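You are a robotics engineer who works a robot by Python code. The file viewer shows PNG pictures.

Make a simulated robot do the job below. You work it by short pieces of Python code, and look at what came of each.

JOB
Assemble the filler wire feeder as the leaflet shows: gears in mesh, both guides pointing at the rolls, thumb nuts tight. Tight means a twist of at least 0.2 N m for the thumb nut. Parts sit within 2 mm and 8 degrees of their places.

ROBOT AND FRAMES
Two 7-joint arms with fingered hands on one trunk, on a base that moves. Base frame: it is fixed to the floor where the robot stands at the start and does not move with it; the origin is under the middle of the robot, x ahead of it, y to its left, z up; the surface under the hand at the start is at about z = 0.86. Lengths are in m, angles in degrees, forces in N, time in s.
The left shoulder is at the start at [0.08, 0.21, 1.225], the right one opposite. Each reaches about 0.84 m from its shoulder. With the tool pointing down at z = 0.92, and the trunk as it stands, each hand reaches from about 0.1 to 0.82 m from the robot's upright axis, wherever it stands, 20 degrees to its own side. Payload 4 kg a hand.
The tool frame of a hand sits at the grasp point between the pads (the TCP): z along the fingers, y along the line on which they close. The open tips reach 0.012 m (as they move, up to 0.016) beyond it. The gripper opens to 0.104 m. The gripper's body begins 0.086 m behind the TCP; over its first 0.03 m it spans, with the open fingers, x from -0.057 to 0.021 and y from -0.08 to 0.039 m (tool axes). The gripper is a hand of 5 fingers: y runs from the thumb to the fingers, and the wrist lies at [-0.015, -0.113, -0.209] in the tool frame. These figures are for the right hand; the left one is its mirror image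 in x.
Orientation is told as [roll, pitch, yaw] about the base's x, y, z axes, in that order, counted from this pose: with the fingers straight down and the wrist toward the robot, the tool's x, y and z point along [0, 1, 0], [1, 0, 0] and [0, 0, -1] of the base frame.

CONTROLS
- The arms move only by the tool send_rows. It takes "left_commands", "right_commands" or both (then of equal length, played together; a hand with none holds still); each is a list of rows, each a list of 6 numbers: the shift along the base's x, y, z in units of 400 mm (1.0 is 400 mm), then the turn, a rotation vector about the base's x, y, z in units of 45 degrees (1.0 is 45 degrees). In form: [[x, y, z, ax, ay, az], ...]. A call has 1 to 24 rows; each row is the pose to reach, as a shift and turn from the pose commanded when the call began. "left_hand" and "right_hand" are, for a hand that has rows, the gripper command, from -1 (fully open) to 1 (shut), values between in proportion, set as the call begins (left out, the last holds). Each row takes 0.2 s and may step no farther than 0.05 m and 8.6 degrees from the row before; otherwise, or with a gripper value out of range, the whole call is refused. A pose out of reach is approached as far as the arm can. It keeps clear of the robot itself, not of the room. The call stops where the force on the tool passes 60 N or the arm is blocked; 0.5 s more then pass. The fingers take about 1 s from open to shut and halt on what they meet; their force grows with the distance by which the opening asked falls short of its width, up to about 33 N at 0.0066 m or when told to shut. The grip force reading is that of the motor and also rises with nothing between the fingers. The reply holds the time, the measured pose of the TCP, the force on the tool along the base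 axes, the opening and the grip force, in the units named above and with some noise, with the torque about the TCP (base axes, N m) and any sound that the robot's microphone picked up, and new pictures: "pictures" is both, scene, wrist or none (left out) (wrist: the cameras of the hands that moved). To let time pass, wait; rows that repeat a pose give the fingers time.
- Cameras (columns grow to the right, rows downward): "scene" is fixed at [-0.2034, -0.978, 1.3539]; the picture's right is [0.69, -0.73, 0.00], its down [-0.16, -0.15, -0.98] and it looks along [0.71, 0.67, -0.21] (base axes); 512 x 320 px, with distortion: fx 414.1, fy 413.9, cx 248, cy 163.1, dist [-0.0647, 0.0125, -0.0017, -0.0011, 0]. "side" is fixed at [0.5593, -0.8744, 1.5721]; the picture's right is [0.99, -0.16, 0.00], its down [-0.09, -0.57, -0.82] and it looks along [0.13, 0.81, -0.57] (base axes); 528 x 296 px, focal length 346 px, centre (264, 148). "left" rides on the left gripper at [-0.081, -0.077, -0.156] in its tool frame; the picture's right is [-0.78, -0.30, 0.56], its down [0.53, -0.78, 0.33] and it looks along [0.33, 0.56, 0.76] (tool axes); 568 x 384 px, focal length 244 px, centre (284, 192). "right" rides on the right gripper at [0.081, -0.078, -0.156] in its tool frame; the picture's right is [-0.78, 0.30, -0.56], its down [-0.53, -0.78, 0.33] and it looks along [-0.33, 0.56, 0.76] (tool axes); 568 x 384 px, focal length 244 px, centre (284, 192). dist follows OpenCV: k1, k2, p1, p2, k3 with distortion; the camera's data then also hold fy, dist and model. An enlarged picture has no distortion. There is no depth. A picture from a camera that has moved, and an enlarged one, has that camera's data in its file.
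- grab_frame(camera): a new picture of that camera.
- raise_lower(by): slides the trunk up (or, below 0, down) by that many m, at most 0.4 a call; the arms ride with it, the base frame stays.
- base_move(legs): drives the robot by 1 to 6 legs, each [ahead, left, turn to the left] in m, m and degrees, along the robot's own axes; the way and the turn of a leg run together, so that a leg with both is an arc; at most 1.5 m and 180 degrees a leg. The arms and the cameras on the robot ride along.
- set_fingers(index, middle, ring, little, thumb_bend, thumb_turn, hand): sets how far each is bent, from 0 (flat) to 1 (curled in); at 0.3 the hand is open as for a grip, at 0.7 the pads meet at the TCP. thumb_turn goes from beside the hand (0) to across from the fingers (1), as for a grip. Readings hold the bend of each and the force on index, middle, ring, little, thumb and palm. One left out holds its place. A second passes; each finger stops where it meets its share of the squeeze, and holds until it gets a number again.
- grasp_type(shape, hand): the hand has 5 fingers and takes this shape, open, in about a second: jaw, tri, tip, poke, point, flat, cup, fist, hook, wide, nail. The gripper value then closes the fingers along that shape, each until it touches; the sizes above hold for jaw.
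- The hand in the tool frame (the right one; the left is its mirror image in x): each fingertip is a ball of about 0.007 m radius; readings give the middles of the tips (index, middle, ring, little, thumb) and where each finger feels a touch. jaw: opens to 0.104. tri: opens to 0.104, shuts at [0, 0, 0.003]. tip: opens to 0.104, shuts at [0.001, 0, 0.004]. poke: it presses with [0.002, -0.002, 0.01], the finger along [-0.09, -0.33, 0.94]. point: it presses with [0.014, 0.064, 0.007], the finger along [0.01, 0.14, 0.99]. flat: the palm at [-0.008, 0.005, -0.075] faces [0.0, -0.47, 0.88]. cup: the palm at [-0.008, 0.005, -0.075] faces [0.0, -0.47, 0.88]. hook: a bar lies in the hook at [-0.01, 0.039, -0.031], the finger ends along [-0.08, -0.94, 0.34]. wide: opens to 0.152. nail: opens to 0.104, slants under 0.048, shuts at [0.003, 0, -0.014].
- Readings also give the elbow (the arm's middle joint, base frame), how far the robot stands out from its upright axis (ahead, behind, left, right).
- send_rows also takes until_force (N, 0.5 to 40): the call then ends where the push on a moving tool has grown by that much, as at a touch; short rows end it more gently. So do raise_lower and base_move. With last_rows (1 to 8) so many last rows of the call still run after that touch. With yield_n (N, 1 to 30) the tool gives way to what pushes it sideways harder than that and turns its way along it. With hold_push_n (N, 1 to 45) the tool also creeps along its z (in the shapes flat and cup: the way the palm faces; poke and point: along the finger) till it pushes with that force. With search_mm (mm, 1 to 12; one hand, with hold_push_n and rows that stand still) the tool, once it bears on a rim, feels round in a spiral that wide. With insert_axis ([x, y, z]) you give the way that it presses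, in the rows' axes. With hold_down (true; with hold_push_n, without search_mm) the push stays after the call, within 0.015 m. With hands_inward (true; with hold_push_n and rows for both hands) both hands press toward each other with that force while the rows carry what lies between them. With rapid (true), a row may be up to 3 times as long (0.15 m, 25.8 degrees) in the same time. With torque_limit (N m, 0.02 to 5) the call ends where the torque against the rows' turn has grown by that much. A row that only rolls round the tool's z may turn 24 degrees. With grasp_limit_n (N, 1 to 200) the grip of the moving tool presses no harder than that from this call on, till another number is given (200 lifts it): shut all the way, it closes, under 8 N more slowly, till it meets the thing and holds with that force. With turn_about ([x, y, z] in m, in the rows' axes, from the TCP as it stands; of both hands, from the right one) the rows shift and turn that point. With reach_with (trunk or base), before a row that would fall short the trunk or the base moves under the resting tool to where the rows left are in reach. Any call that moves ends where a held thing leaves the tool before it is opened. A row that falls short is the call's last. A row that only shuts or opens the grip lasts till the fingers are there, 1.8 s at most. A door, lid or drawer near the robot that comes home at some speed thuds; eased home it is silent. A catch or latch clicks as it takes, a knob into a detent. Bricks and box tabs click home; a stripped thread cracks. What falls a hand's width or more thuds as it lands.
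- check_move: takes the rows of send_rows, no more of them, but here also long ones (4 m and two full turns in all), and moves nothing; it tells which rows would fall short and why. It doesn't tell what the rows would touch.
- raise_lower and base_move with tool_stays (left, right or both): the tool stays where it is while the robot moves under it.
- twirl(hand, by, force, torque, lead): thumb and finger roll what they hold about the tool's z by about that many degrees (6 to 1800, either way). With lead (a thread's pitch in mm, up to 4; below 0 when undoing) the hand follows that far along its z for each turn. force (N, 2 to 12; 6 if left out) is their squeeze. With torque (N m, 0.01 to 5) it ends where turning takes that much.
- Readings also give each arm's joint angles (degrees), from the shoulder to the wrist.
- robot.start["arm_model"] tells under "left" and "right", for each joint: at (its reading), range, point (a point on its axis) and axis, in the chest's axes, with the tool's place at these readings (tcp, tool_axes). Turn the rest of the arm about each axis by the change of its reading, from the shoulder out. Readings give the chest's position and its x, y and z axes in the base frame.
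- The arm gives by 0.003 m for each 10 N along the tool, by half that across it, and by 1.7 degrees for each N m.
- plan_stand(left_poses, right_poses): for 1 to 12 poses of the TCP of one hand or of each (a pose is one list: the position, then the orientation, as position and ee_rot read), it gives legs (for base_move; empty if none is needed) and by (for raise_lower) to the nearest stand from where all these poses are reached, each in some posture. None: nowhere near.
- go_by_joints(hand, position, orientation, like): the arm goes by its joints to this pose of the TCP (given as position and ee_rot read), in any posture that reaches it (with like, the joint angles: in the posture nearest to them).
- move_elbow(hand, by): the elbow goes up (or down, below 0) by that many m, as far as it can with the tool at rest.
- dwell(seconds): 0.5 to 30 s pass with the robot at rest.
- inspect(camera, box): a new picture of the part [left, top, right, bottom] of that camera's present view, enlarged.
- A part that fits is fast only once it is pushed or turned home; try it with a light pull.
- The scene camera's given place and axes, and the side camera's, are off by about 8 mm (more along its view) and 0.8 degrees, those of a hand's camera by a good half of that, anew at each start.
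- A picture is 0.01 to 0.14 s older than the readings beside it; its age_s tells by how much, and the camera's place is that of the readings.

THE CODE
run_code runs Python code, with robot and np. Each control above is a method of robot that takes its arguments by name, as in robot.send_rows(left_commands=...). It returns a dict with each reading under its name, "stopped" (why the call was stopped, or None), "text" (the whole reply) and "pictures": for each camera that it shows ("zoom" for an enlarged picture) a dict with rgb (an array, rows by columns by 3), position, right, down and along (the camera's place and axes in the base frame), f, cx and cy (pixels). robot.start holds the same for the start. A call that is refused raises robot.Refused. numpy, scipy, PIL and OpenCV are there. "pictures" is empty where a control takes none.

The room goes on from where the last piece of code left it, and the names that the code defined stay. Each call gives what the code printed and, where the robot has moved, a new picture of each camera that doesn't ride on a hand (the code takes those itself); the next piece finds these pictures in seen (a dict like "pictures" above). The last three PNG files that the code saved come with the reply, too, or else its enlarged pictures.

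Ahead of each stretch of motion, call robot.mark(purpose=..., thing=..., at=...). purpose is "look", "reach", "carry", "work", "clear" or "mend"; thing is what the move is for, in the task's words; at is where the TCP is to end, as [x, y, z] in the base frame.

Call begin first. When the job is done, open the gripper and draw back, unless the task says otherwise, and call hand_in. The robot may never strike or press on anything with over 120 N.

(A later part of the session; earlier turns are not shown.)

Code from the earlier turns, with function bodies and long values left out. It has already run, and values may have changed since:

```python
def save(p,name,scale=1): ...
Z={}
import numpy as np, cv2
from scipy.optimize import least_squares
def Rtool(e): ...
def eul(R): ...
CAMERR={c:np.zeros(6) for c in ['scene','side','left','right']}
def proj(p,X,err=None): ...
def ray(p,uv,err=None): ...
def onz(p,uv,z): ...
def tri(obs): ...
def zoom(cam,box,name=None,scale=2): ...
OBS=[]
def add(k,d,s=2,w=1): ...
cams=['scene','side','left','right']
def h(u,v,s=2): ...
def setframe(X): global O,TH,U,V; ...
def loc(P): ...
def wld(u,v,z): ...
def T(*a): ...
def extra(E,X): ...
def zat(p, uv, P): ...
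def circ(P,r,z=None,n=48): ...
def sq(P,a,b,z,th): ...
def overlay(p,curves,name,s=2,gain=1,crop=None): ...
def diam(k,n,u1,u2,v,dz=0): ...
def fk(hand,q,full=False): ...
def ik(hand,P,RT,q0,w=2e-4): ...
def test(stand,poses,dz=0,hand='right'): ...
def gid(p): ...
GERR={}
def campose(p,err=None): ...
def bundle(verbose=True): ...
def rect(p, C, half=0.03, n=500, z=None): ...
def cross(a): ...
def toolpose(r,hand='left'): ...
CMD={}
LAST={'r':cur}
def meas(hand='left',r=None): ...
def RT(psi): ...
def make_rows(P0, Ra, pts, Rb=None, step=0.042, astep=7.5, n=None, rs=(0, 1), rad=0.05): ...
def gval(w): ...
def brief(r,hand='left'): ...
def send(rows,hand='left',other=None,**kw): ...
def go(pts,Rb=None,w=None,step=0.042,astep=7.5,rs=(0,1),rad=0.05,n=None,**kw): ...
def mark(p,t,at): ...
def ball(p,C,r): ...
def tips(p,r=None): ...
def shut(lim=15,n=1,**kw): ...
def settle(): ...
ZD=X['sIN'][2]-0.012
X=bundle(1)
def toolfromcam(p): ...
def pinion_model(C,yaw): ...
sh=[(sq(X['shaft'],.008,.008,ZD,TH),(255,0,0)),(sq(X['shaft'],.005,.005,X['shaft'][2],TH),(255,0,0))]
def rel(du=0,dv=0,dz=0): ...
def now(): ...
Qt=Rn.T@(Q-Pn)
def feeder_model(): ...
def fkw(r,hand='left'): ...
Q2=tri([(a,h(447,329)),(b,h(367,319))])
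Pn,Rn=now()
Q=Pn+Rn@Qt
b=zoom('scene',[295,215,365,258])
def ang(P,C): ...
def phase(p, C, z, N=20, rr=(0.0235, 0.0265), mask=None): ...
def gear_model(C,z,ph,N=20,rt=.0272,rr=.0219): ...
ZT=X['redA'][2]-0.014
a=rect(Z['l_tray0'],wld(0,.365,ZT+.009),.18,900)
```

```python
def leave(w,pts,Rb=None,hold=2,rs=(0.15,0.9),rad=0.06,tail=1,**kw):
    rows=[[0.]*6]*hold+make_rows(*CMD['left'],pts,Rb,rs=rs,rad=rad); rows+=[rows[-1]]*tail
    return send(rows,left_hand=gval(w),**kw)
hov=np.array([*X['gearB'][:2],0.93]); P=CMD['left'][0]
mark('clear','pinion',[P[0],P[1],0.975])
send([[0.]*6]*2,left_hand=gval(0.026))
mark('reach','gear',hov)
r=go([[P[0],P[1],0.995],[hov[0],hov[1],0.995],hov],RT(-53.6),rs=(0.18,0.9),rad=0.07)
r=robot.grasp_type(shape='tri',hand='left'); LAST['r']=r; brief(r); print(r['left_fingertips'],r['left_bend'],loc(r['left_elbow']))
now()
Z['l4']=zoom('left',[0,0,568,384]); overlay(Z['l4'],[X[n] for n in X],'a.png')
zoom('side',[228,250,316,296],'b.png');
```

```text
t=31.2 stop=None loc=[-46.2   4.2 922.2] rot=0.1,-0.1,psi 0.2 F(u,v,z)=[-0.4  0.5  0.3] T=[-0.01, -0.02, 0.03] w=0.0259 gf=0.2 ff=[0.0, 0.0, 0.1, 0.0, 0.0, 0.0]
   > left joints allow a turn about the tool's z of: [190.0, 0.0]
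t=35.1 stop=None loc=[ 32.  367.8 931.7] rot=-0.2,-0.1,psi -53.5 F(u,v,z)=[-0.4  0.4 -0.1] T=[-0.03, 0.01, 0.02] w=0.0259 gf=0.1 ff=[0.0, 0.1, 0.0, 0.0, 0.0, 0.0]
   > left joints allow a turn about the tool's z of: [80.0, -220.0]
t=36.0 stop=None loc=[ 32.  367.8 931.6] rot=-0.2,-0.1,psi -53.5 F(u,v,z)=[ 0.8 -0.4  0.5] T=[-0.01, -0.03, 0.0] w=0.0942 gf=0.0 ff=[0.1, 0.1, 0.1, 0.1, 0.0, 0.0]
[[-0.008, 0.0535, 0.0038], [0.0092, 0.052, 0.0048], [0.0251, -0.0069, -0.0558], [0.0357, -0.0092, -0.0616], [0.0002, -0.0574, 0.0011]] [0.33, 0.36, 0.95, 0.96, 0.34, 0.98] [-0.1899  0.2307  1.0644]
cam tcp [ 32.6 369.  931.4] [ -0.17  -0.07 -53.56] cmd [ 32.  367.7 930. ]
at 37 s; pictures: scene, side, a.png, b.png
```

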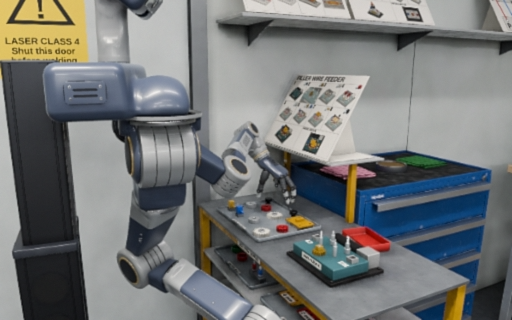

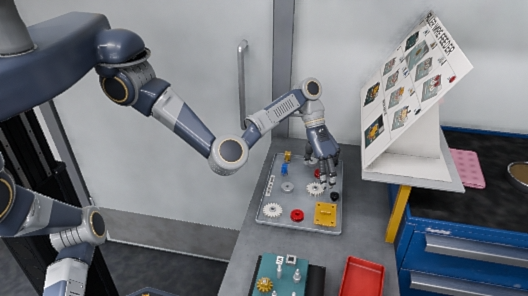

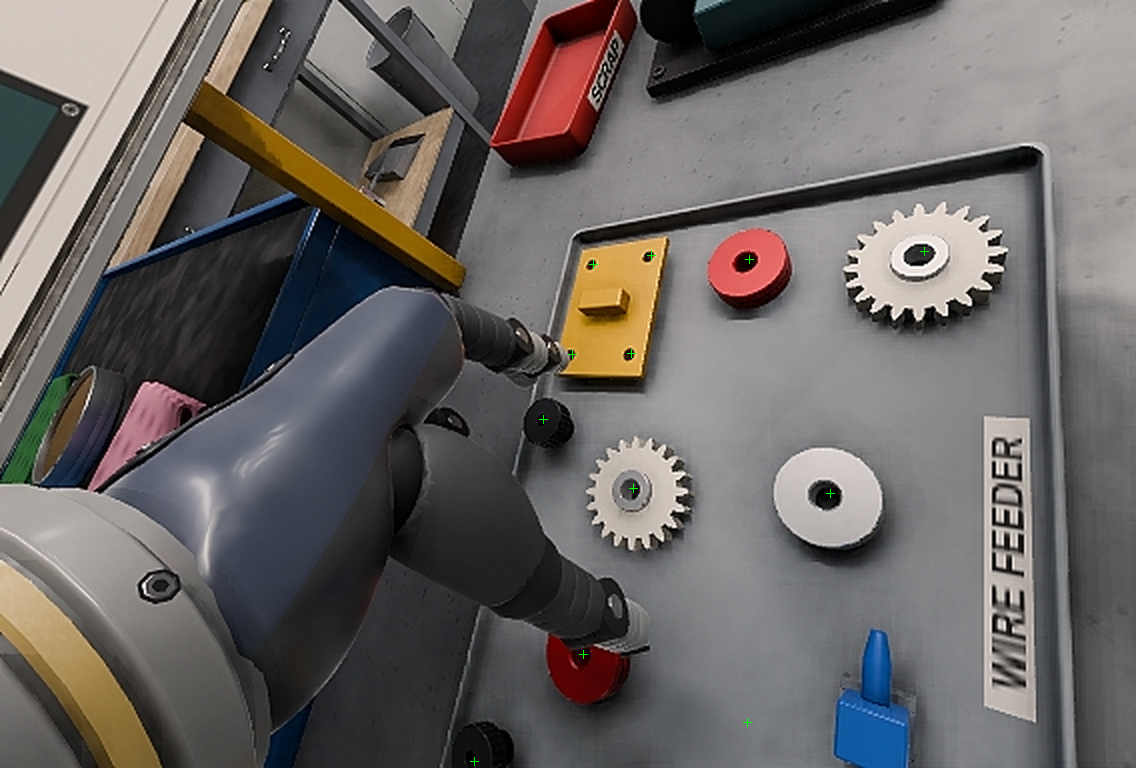

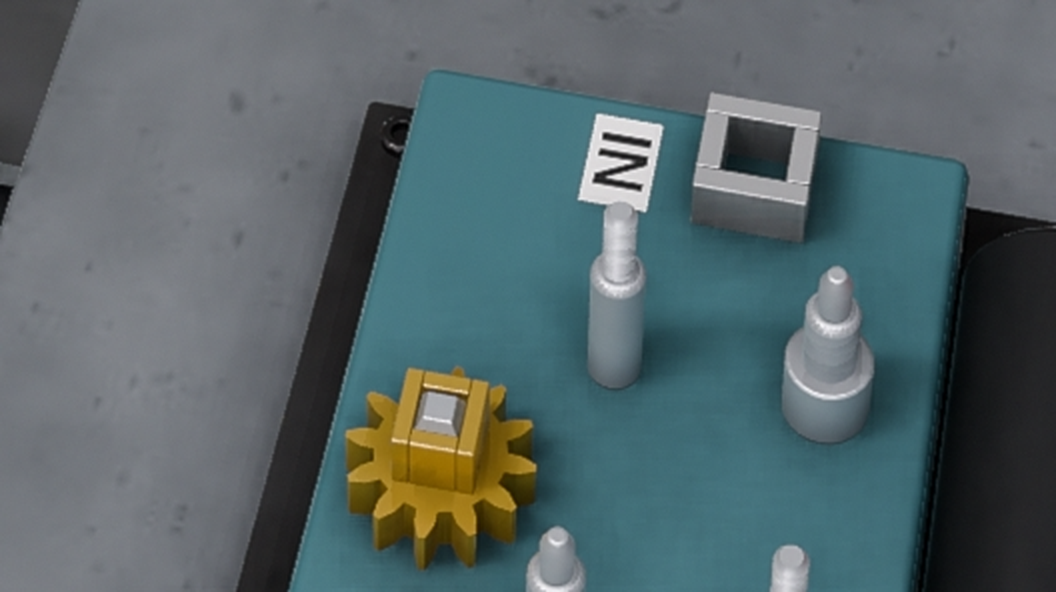

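```python
Z['l4a']=zoom('left',[255,105,520,285]); overlay(Z['l4a'],[],'a.png')
```

```text
at 39 s; pictures: a.png
```

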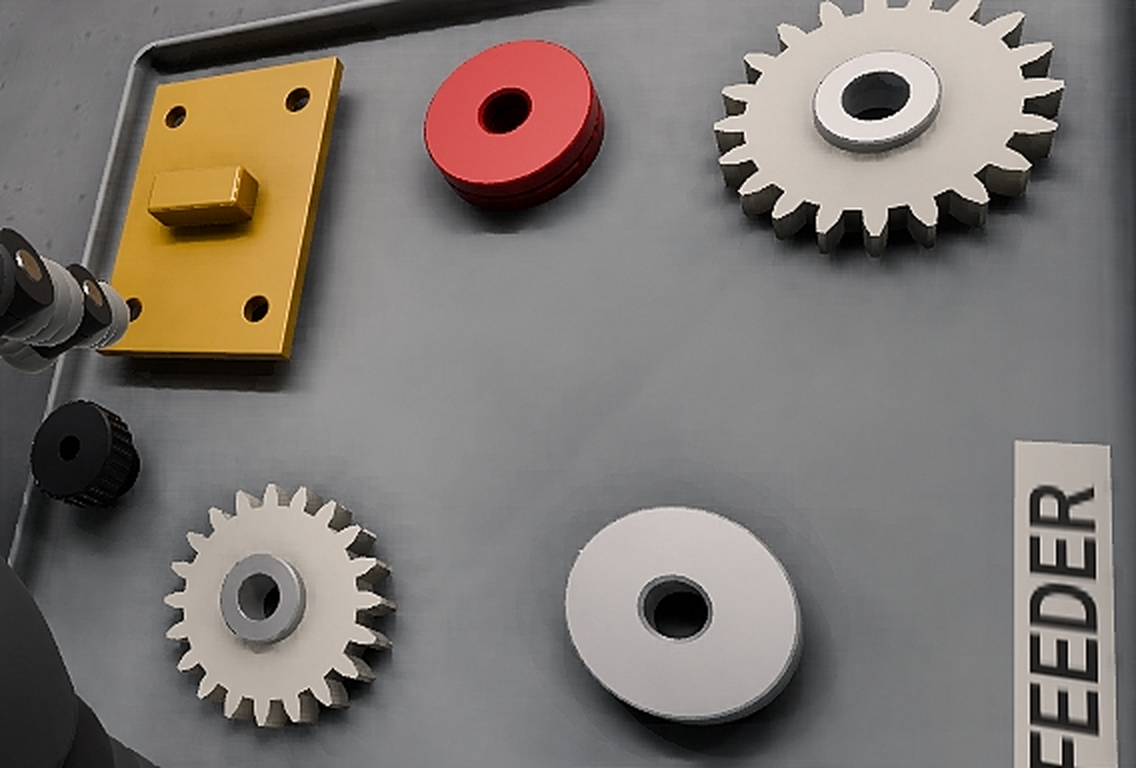

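```python
add('l4a',dict(gearB=(259,596),greyA=(675,606),gearA=(876,95),redA=(505,110),nutA=(70,447),c1=(257,308),c3=(298,99),c4=(176,117)))
add('h2w',dict(P3=(424,297),P4=(342,139),sOUT=(625,158)))
import inspect as _i
src=r'''
def bundle(verbose=True):
    names=sorted({o[1] for o in OBS}); names=[n for n in names if sum(o[1]==n for o in OBS)>1]
    X0=np.array([tri([(Z[k],uv) for k,n2,uv,w in OBS if n2==n]) for n in names])
    keys=sorted({o[0] for o in OBS}); G=sorted({gid(Z[k]) for k in keys if Z[k]['cam'] in('left','right')})
    byk={k:[(names.index(n),uv,w) for k2,n,uv,w in OBS if k2==k and n in names] for k in keys}
    byk={k:(np.array([a[0] for a in v]),np.array([a[1] for a in v]),np.array([a[2] for a in v])) for k,v in byk.items() if v}
    ng=24+6*len(G)
    def res(x):
        E={c:x[6*i:6*i+6] for i,c in enumerate(cams)}; GE={g:x[24+6*i:30+6*i] for i,g in enumerate(G)}; XX=x[ng:].reshape(-1,3)
        r=[]
        for k,(ii,uv,w) in byk.items():
            r+=list(((proj(Z[k],XX[ii],E[Z[k]['cam']]+GE.get(gid(Z[k]),0))-uv)*w[:,None]/0.5).ravel())
        for c in cams:
            s=1 if c in('scene','side') else 0.55
            r+=list(E[c][:3]/(0.005*s))+list(E[c][3:]/(np.radians(0.5)*s))
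        for g in G: r+=list(GE[g][:3]/0.0009)+list(GE[g][3:]/np.radians(0.1))
        r+=list(extra(E,dict(zip(names,XX))))
        return np.array(r)
    x0=np.concatenate([CAMERR[c] for c in cams]+[GERR.get(g,np.zeros(6)) for g in G]+[X0.ravel()])
    s=least_squares(res,x0,x_scale=0.001)
    for i,c in enumerate(cams): CAMERR[c]=s.x[6*i:6*i+6].copy()
    for i,g in enumerate(G): GERR[g]=s.x[24+6*i:30+6*i].copy()
    XN=dict(zip(names,s.x[ng:].reshape(-1,3))); setframe(XN)
    if verbose:
        print('O',O,TH,'cost',s.cost,len(s.fun))
        for c in cams: print(c,np.round(CAMERR[c][:3]*1000,1),np.round(np.degrees(CAMERR[c][3:]),2))
        for g in G:
            k=[k for k in keys if gid(Z[k])==g][0]; R=campose(Z[k])[1]; d=R@GERR[g][:3]
            print(k,np.round(np.array([d@U,d@V,d[2]])*1000,1),np.round(np.degrees(GERR[g][3:]),2))
        if verbose>1:
          for n in names: print(n,np.round(loc(XN[n])*1000,1),[float(np.round(np.linalg.norm(proj(Z[k],XN[n])-uv),1)) for k,n2,uv,w in OBS if n2==n])
    return XN
'''
exec(src); X=bundle(2); ZD=X['sIN'][2]-0.012; ZT=X['redA'][2]-0.014
now(); print(phase(Z['l4a'],X['gearB'],X['gearB'][2]-.004))
```

```text
O [ 0.6678 -0.4658  0.    ] -21.232087072129943 cost 71.72339441649639 283
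scene [2.  0.2 2.9] [-0.46  0.18  0.15]
side [-4.9  1.  -6.3] [-0.3   0.02 -0.03]
left [ 0.4  1.4 -3.1] [-0.31  0.09  0.03]
right [3.7 0.6 5.4] [-0.42  0.53 -0.31]
l_tray0 [-0.4  0.1  0.5] [-0.02 -0.02  0.03]
h1 [ 0.2  0.  -0.3] [0.03 0.04 0.18]
h2w [-0.7  0.5 -0.7] [-0.04  0.01 -0.11]
l1_base [ 0.5 -0.2 -0.3] [-0.01 -0.04 -0.07]
l4a [-0.4 -0.2  0.6] [ 0.01  0.02 -0.04]
l3a [0.3 0.2 0.4] [0.01 0.01 0.03]
r_base0 [ 0.6 -0.4 -0.2] [-0.06  0.07 -0.04]
P1 [-19.7  30.  944.8] [0.3, 1.1, 0.5, 0.8, 0.6, 0.6]
P2 [ 19.6  29.9 937.7] [0.3, 0.2, 0.7, 0.3, 0.4]
P3 [-19.4 -29.9 937.8] [0.5, 0.4, 0.2, 0.6, 0.1, 0.5]
P4 [ 19.5 -30.  945.3] [1.1, 0.4, 1.1, 1.4, 0.8]
c1 [ 48.8 298.  875.9] [0.0, 0.4, 0.3, 0.4, 0.1]
c2 [ 88.  298.5 876. ] [0.1, 0.3, 0.5]
c3 [ 49.4 238.2 875.9] [0.1, 0.1, 0.2, 0.4, 0.2]
c4 [ 88.7 238.6 875.9] [0.1, 0.4, 0.3, 0.3, 0.2]
gearA [-76.3 254.9 877. ] [0.4, 0.4, 0.6, 0.4, 0.3]
gearB [ 32.  368.3 877.1] [0.1, 0.2, 0.1, 0.3, 0.2, 0.2]
greyA [-50.8 356.6 877.2] [0.2, 0.2, 0.6, 0.2, 0.4, 0.2, 0.2]
greyB [  7.9 499.8 877.3] [0.4, 0.3, 0.3, 0.4, 0.5, 0.1]
nutA [ 89.8 340.5 885. ] [0.2, 0.3, 0.3, 0.1]
nutB [ 81.8 503.  885. ] [0.1, 0.2, 0.3, 0.3, 0.4]
pinion [-32.9 440.9 885.4] [0.6, 0.3, 0.6, 0.6, 0.7, 0.7, 0.3]
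redA [ -6.5 249.1 877. ] [0.3, 0.2, 0.3, 0.2, 0.2]
redB [ 41.1 444.4 877. ] [0.6, 0.5, 0.7, 0.9, 0.1, 0.2]
sIN [  0.3  74.  910.7] [0.5, 0.4, 0.7, 0.9]
sOUT [  0.1 -74.  910.9] [0.9, 0.4, 1.1, 1.1]
shaft [-45.9   0.2 922.2] [0.8, 1.0, 0.3, 0.6, 0.4]
cam tcp [ 31.8 369.5 931.4] [ -0.17  -0.07 -53.53] cmd [ 31.2 368.2 930. ]
[(np.float64(-8.5), 45), (np.float64(-8.9), 51), (np.float64(-8.5), 46), (np.float64(-8.1), 31)]
at 41 s; pictures: none, as the robot has not moved
```

```python
G=np.array([*X['gearB'][:2],ZT+0.0105])
mark('reach','gear',G)
r=go([G],w=0.064,step=0.016); print(r['left_fingertips']); now()
a=zoom('side',[285,160,373,209],'a.png'); b=zoom('left',[215,160,375,290],'b.png')
```

```text
t=42.7 stop=None loc=[ 34.4 366.5 881.3] rot=0.1,0.4,psi -53.5 F(u,v,z)=[ 1.2 -3.1 15.7] T=[0.52, 0.18, 0.03] w=0.0621 gf=0.0 ff=[0.1, 0.0, 0.1, 0.1, 15.4, 0.1]
   > left joints allow a turn about the tool's z of: [70.0, -220.0]
[[-0.008, 0.0394, 0.0039], [0.0098, 0.0389, 0.0035], [0.0243, -0.0065, -0.0548], [0.036, -0.0076, -0.0609], [-0.0005, -0.0378, 0.0023]]
cam tcp [ 33.4 367.2 882.5] [  0.09   0.44 -53.58] cmd [ 32.  368.3 873.5]
at 43 s; pictures: scene, side, a.png, b.png
```

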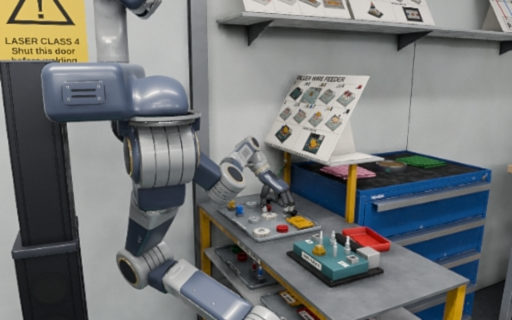

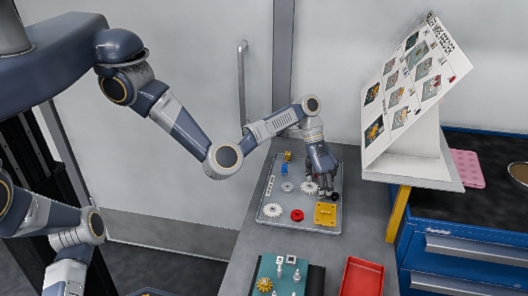

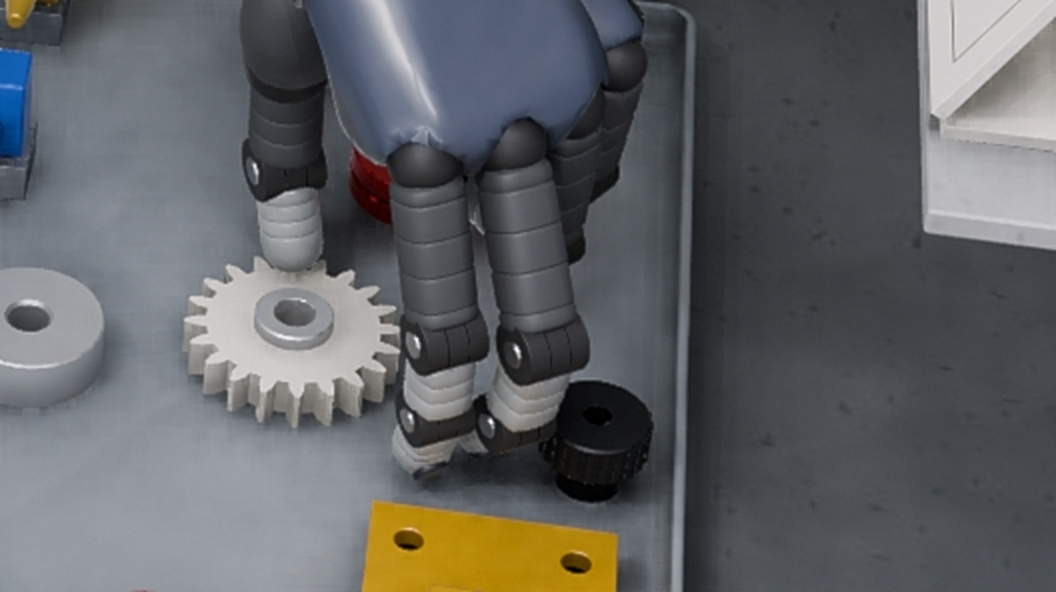

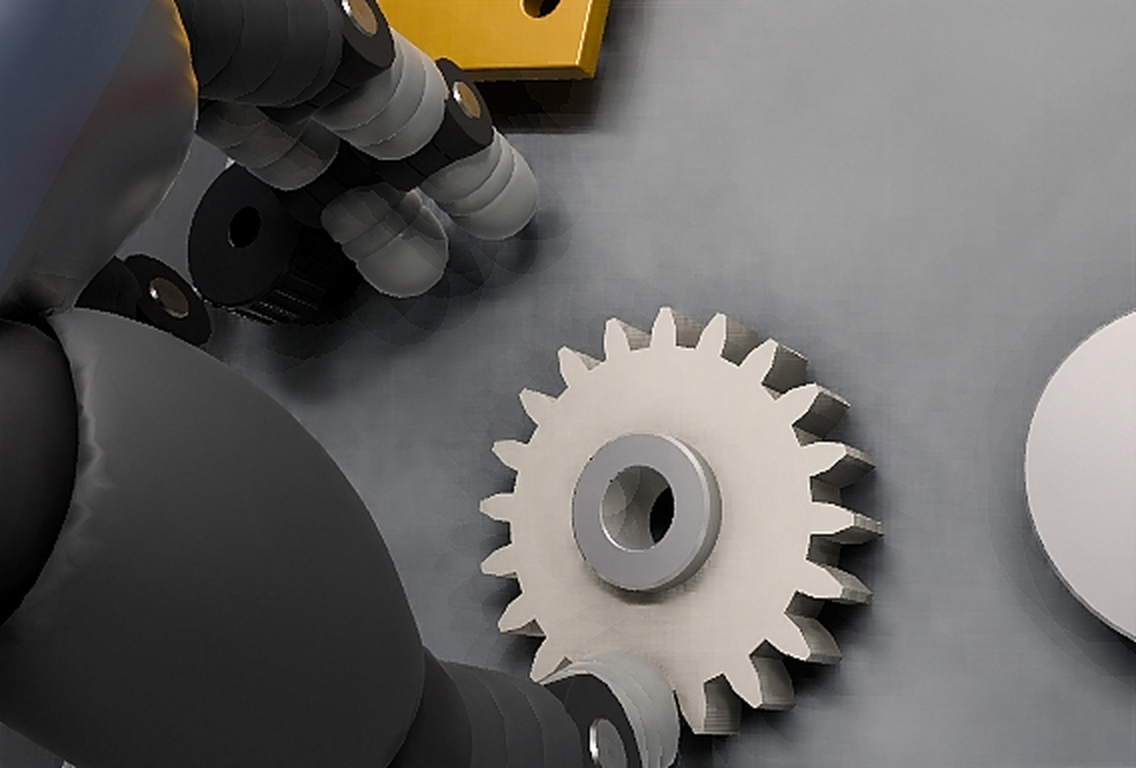

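```python
g=tri([(a,h(293,312)),(b,h(636,507))]); n_=tri([(a,h(598,415)),(b,h(244,227))])
print('gear',loc(g)*1000,'was',loc(X['gearB'])*1000,'nut',loc(n_)*1000,'was',loc(X['nutA'])*1000)
print(loc(onz(a,h(293,312),X['gearB'][2]))*1000,loc(onz(b,h(636,507),X['gearB'][2]))*1000, loc(onz(a,h(28,315),X['gearB'][2]))*1000)
print(r['text'])
overlay(a,tips(a)+[X[n] for n in X],'a.png'); overlay(b,tips(b)+[X[n] for n in X],'b.png')
c=zoom('scene',[235,178,315,228]); overlay(c,tips(c)+[X[n] for n in X],'c.png')
```

```text
gear [ 14.1985 371.969  876.829 ] was [ 32.0313 368.2697 877.0859] nut [ 90.2182 341.0592 884.492 ] was [ 89.8162 340.4999 884.981 ]
[ 13.9115 371.3266 877.0859] [ 14.4516 372.1314 877.0859] [-51.1154 356.2692 877.0859]
time: 42.7
left_position: [0.8326, -0.1367, 0.8813]
left_ee_rot: [0.1, 0.4, -74.7]
left_contact_force: [0.0, -3.3, 15.7]
left_wrist_torque: [0.52, 0.18, 0.03]
left_grip_width: 0.0621
left_grip_force: 0.0
left_shape: tri
left_bend: [0.45, 0.46, 0.95, 0.96, 0.48, 1.0]
left_finger forces: [0.1, 0.0, 0.1, 0.1, 15.4, 0.1]
left_fingertips: [[-0.008, 0.0394, 0.0039], [0.0098, 0.0389, 0.0035], [0.0243, -0.0065, -0.0548], [0.036, -0.0076, -0.0609], [-0.0005, -0.0378, 0.0023]]
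left_touch: [-, -, -, -, [-0.0004, -0.0362, 0.0078]]
left_joint angles: [-0.2, 54.8, 61.6, 65.4, -9.7, -102.9, -96.7]
left_elbow: [0.5598, -0.1767, 1.0425]
right_position: [0.336, -0.657, 0.7218]
right_ee_rot: [-0.1, 0.0, -46.3]
right_contact_force: [-0.6, 0.4, -0.6]
right_wrist_torque: [-0.01, 0.01, 0.0]
right_grip_width: 0.1036
right_grip_force: 0.0
right_shape: jaw
right_bend: [0.3, 0.3, 0.3, 0.3, 0.3, 0.97]
right_finger forces: [0.0, 0.1, 0.0, 0.0, 0.1, 0.0]
right_fingertips: [[0.0059, 0.0581, 0.003], [-0.0112, 0.0593, 0.0042], [-0.0287, 0.0596, 0.0001], [-0.0431, 0.0566, -0.0185], [0.0006, -0.0596, 0.0018]]
right_joint angles: [87.0, -28.7, -27.3, 104.5, 15.5, -51.9, -51.3]
right_elbow: [0.2265, -0.2885, 0.971]
left joints allow a turn about the tool's z of: [70.0, -220.0]
trunk travel left (down, up): [-0.6, 0.24]
robot x, y, heading: [0.191, -0.2163, -25.2]
stands out: [0.61, 0.27, 0.497, 0.411]
chest position: [0.1913, -0.216, 1.2256]
chest axes: [[0.9058, -0.4238, -0.0008], [0.4238, 0.9058, 0.0011], [0.0002, -0.0013, 1.0]]
at 43 s; pictures: a.png, b.png, c.png
```

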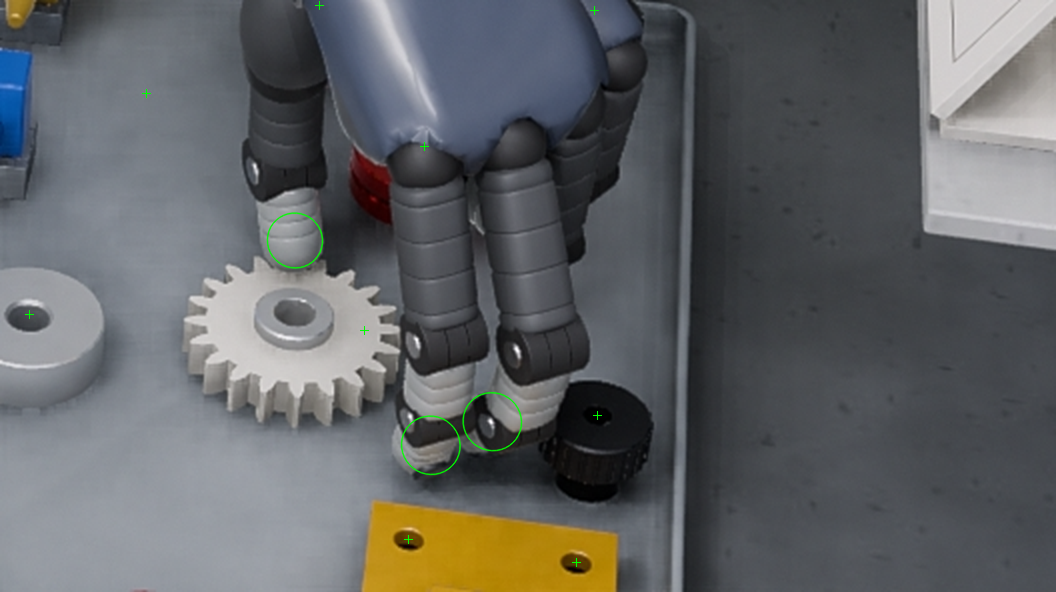

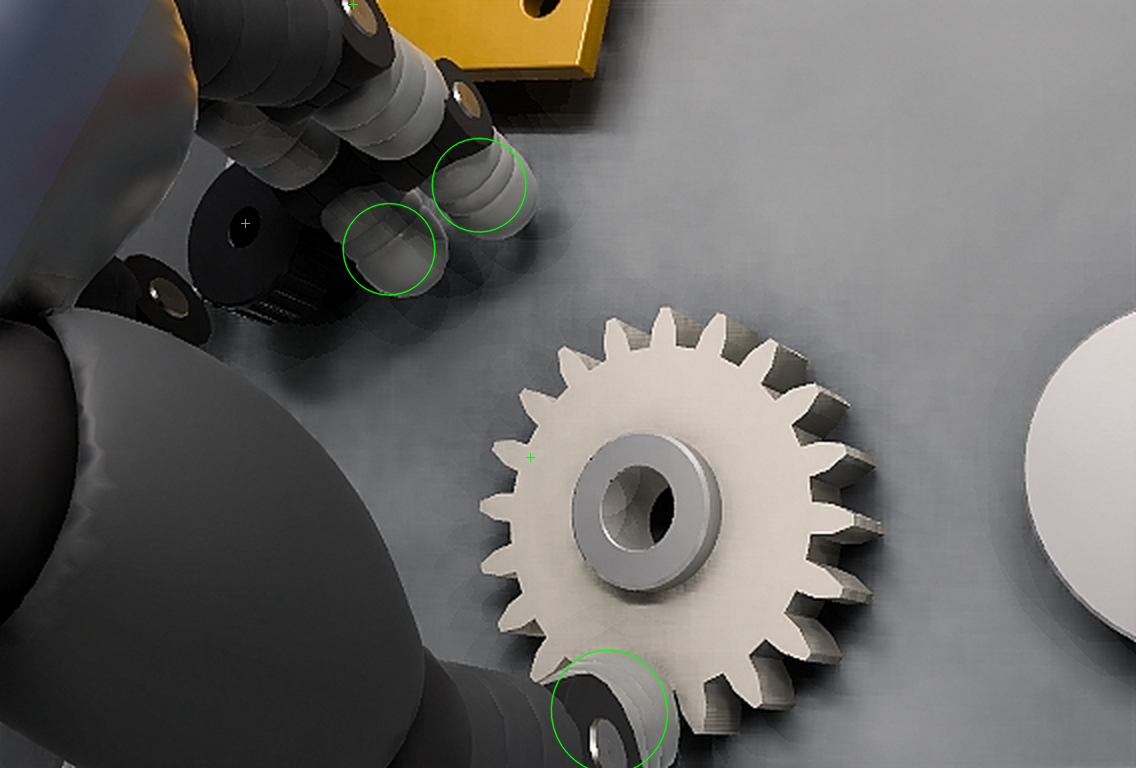

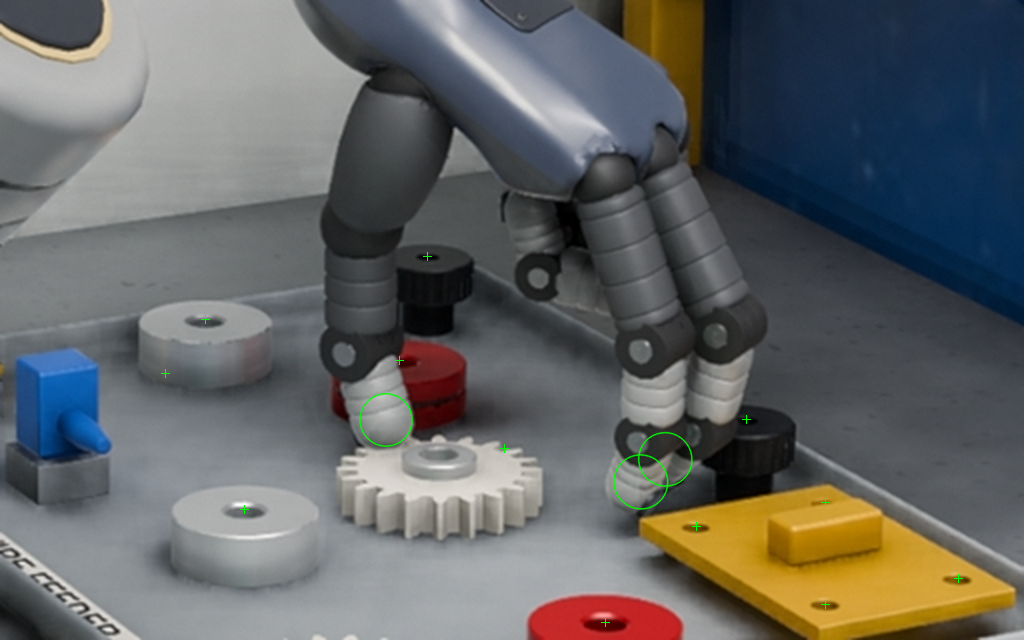

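```python
gB=np.array([*((onz(a,h(293,312),X['gearB'][2])+onz(b,h(636,507),X['gearB'][2]))/2)])
print(loc(gB)*1000,phase(b,onz(b,h(636,507),X['gearB'][2]),gB[2]-.004),phase(a,gB,gB[2]-.004))
OBS[:]=[(k,n+'_0' if n in('gearB','pinion') else n,uv,w) for k,n,uv,w in OBS]
def extra(E,X):
    r=[]
    for a_,b_ in [('gearA','gearB_0'),('redA','redB'),('greyA','greyB'),('nutA','nutB'),('c1','c4'),('c2','c3'),('c1','c2'),('P1','P4'),('P2','P3')]:
        r.append((X[a_][2]-X[b_][2])/0.0002)
    return r
```

```text
[ 14.1815 371.729  877.0859] [(np.float64(8.4), 32), (np.float64(8.9), 44), (np.float64(7.8), 50), (np.float64(7.4), 35)] [(np.float64(6.8), 26), (np.float64(-8.5), 19), (np.float64(8.4), 23), (np.float64(7.0), 28)]
at 43 s; pictures: none, as the robot has not moved
```

```python
P=CMD['left'][0]; G=np.array([*gB[:2],ZT+0.0105])
mark('mend','gear',G)
r=go([[P[0],P[1],0.899],[G[0],G[1],0.899],[G[0],G[1],0.892]],RT(-54.9),step=0.012,rad=0.008)
now(); b=zoom('left',[215,160,375,290]); overlay(b,tips(b)+[gB],'a.png')
r=go([G],step=0.005,until_force=4); now()
b=zoom('left',[215,160,375,290]); overlay(b,tips(b)+[gB],'b.png'); c=zoom('scene',[235,178,315,228]); overlay(c,tips(c)+[gB],'c.png')
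```

```text
t=44.2 stop=None loc=[ 10.9 371.4 892.4] rot=-0.2,-0.1,psi -54.9 F(u,v,z)=[0.2 0.3 0.2] T=[0.0, 0.03, -0.01] w=0.0649 gf=0.0 ff=[0.0, 0.0, 0.0, 0.1, 0.1, 0.0]
   > left joints allow a turn about the tool's z of: [90.0, -240.0]
cam tcp [ 11.2 372.  892.5] [ -0.25  -0.28 -54.75] cmd [ 14.2 371.7 892. ]
t=45.7 stop=None loc=[ 13.  371.6 875.5] rot=-0.1,-0.2,psi -54.9 F(u,v,z)=[-0.3 -0.8  2.2] T=[-0.05, -0.04, -0.08] w=0.0649 gf=0.0 ff=[0.2, 2.4, 0.0, 0.0, 0.5, 0.1]
   > left joints allow a turn about the tool's z of: [100.0, -240.0]
cam tcp [ 15.1 371.2 875.9] [ -0.12  -0.28 -54.77] cmd [ 14.2 371.7 873.5]
at 46 s; pictures: scene, side, a.png, b.png, c.png
```

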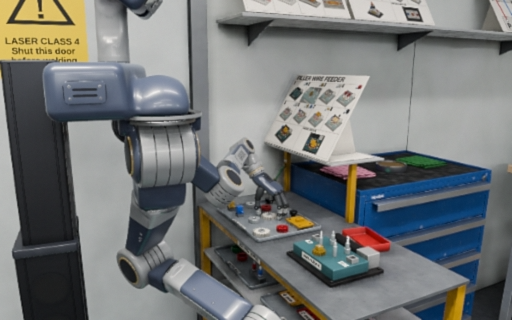

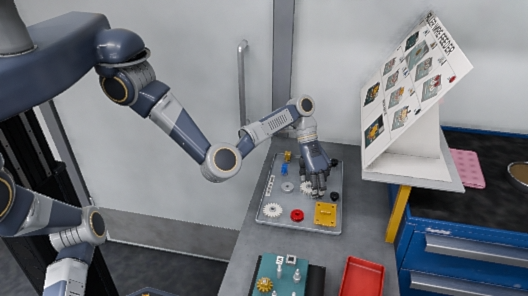

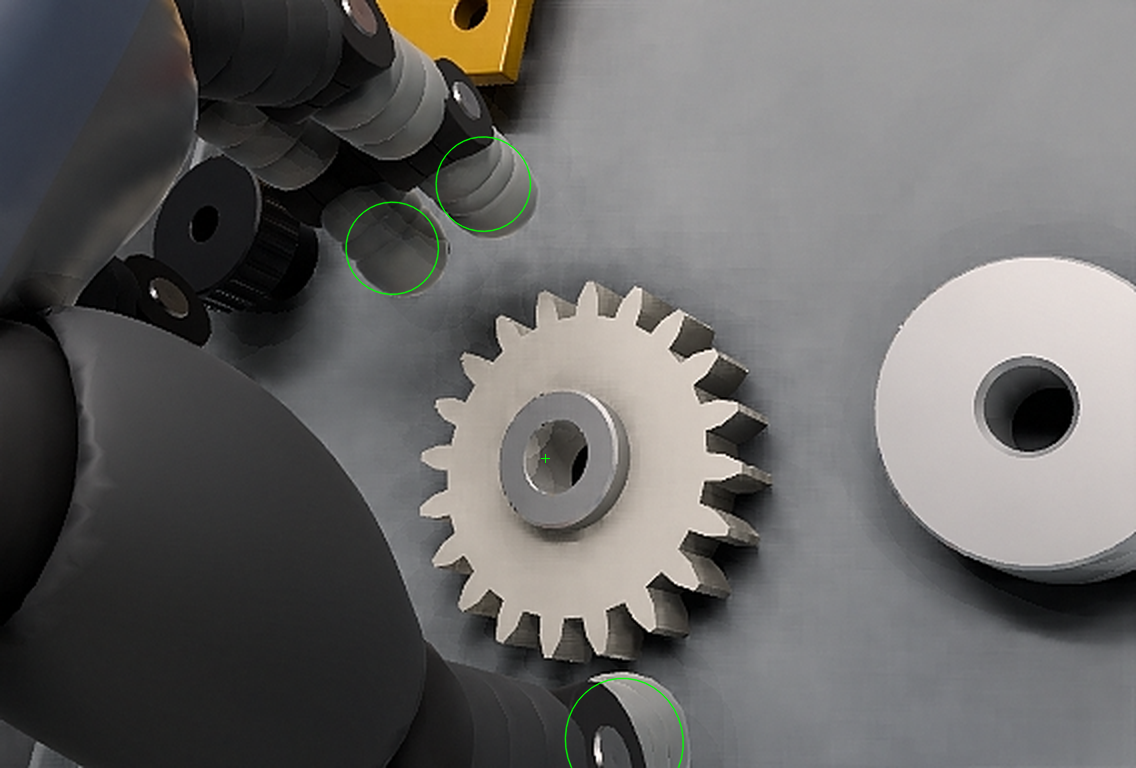

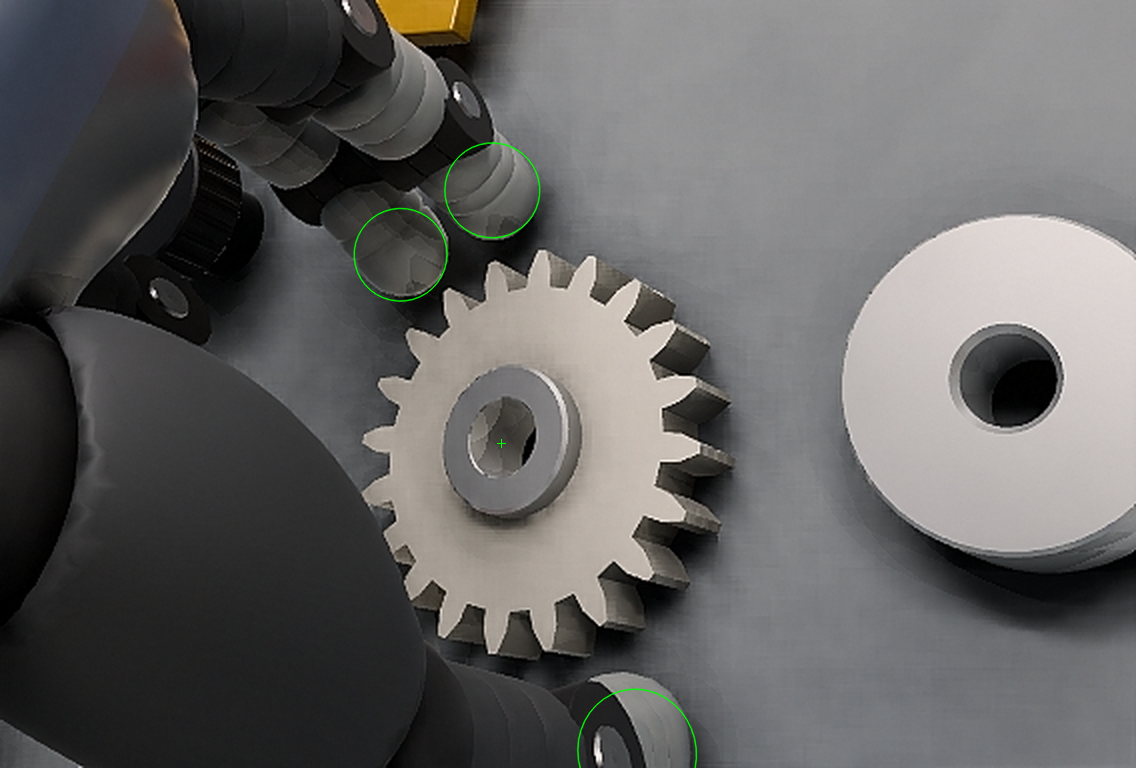

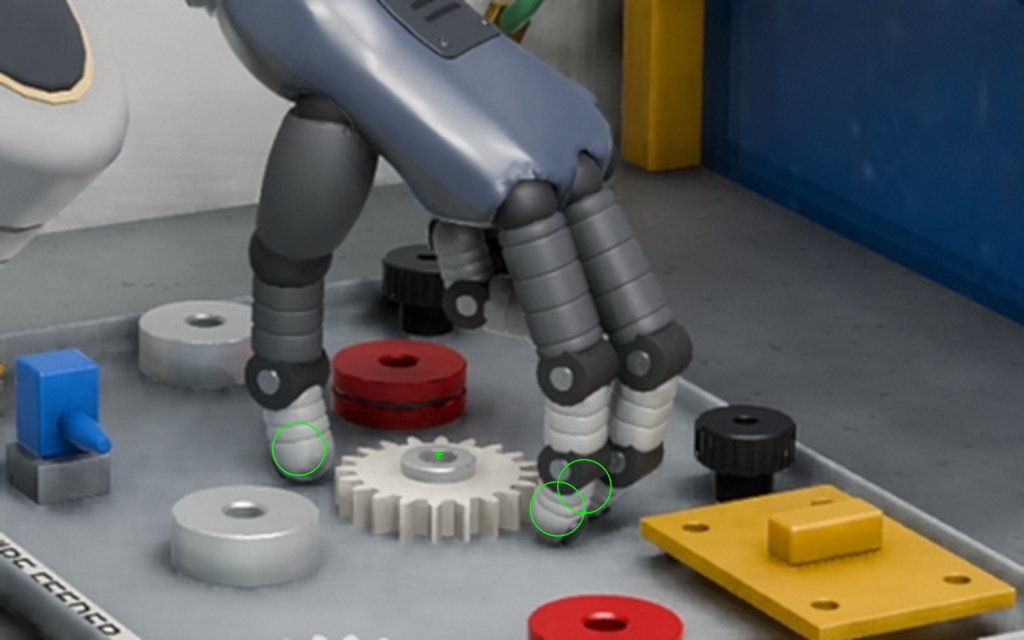

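```python
mark('reach','gear',G)
r=send([[0,0,0.0012/0.4,0,0,0]],left_hand=1.0,grasp_limit_n=12); print(r['left_fingertips'],r.get('left_touch')); now()
b=zoom('left',[215,160,375,290],'b.png'); c=zoom('scene',[235,178,315,228],'c.png')
```

```text
t=46.4 stop=None loc=[ 13.5 372.7 876.6] rot=-0.2,-0.1,psi -54.9 F(u,v,z)=[ 0.4 -0.   0.5] T=[-0.02, 0.01, -0.01] w=0.0547 gf=0.1 ff=[0.5, 0.1, 0.1, 0.0, 0.1, 0.0]
   > left joints allow a turn about the tool's z of: [100.0, -240.0]
[[-0.0086, 0.0348, 0.0044], [0.0099, 0.0326, 0.0031], [0.0243, -0.0065, -0.0548], [0.036, -0.0076, -0.0609], [0.0002, -0.0354, 0.0027]] [[-0.0097, 0.0316, 0.0089], None, None, None, None]
cam tcp [ 14.  372.7 876.3] [ -0.33  -0.12 -54.81] cmd [ 14.2 371.7 874.7]
at 46 s; pictures: scene, side, b.png, c.png
```

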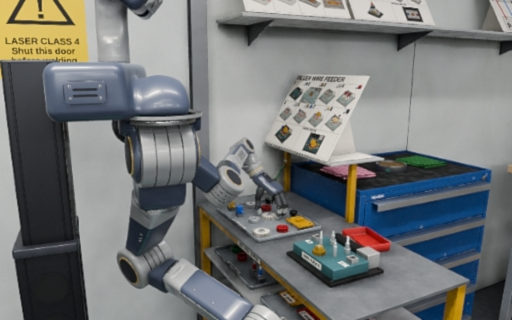

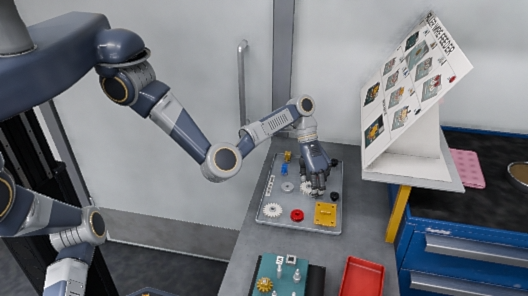

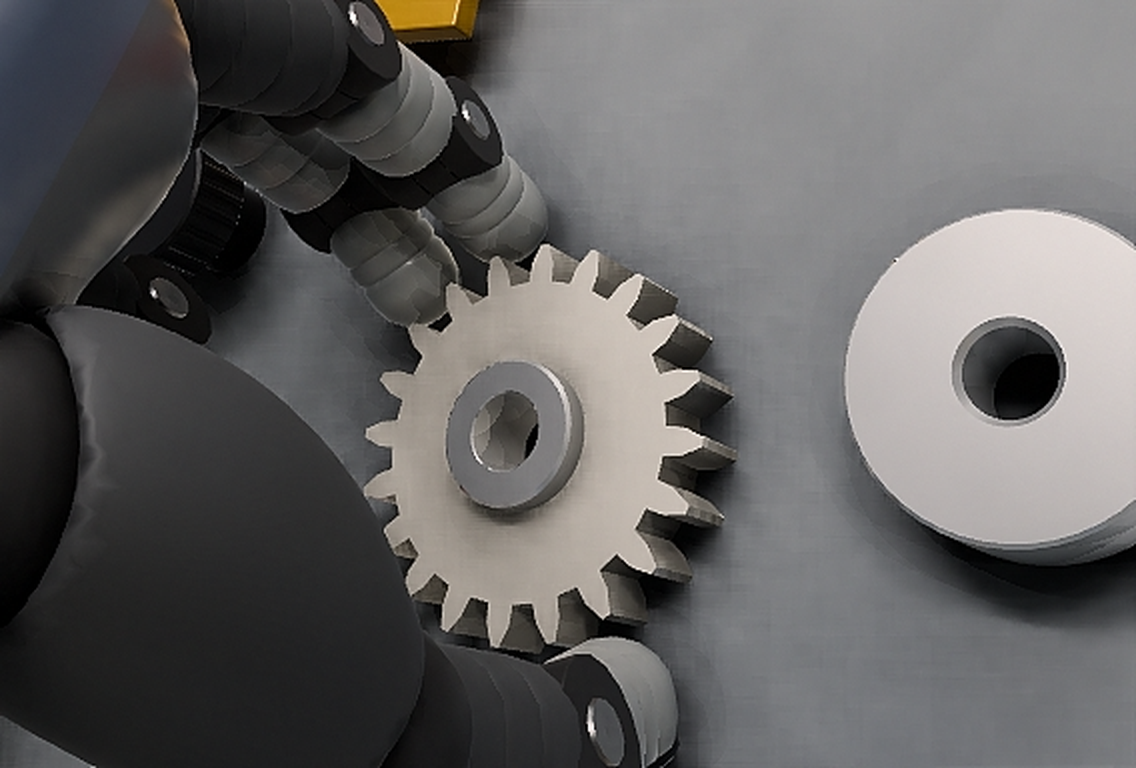

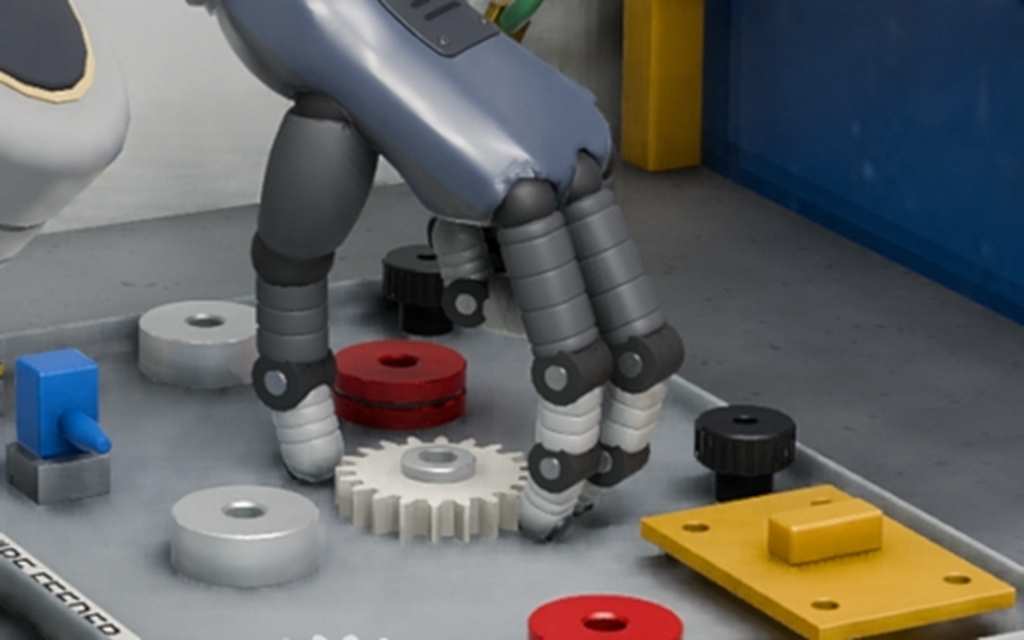

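```python
r=shut(12); print(r['left_fingertips'],r.get('left_touch')); now()
b=zoom('left',[215,160,375,290],'b.png'); c=zoom('scene',[235,178,315,228],'c.png')
```

```text
t=47.1 stop=None loc=[ 13.4 372.9 876.3] rot=-0.2,-0.1,psi -54.8 F(u,v,z)=[1.2 1.  0.6] T=[0.02, 0.03, 0.04] w=0.0475 gf=11.7 ff=[2.8, 4.3, 0.1, 0.1, 7.5, 0.0]
   > left joints allow a turn about the tool's z of: [100.0, -240.0]
[[-0.009, 0.0301, 0.0044], [0.0087, 0.0288, 0.004], [0.0244, -0.007, -0.057], [0.0354, -0.0083, -0.0629], [-0.0002, -0.0329, 0.0029]] [[-0.0072, 0.0272, 0.0056], [0.0082, 0.025, 0.0038], None, None, [0.0004, -0.0285, 0.0028]]
cam tcp [ 13.9 372.9 876.1] [ -0.33  -0.09 -54.78] cmd [ 14.2 371.7 874.7]
at 47 s; pictures: scene, side, b.png, c.png
```

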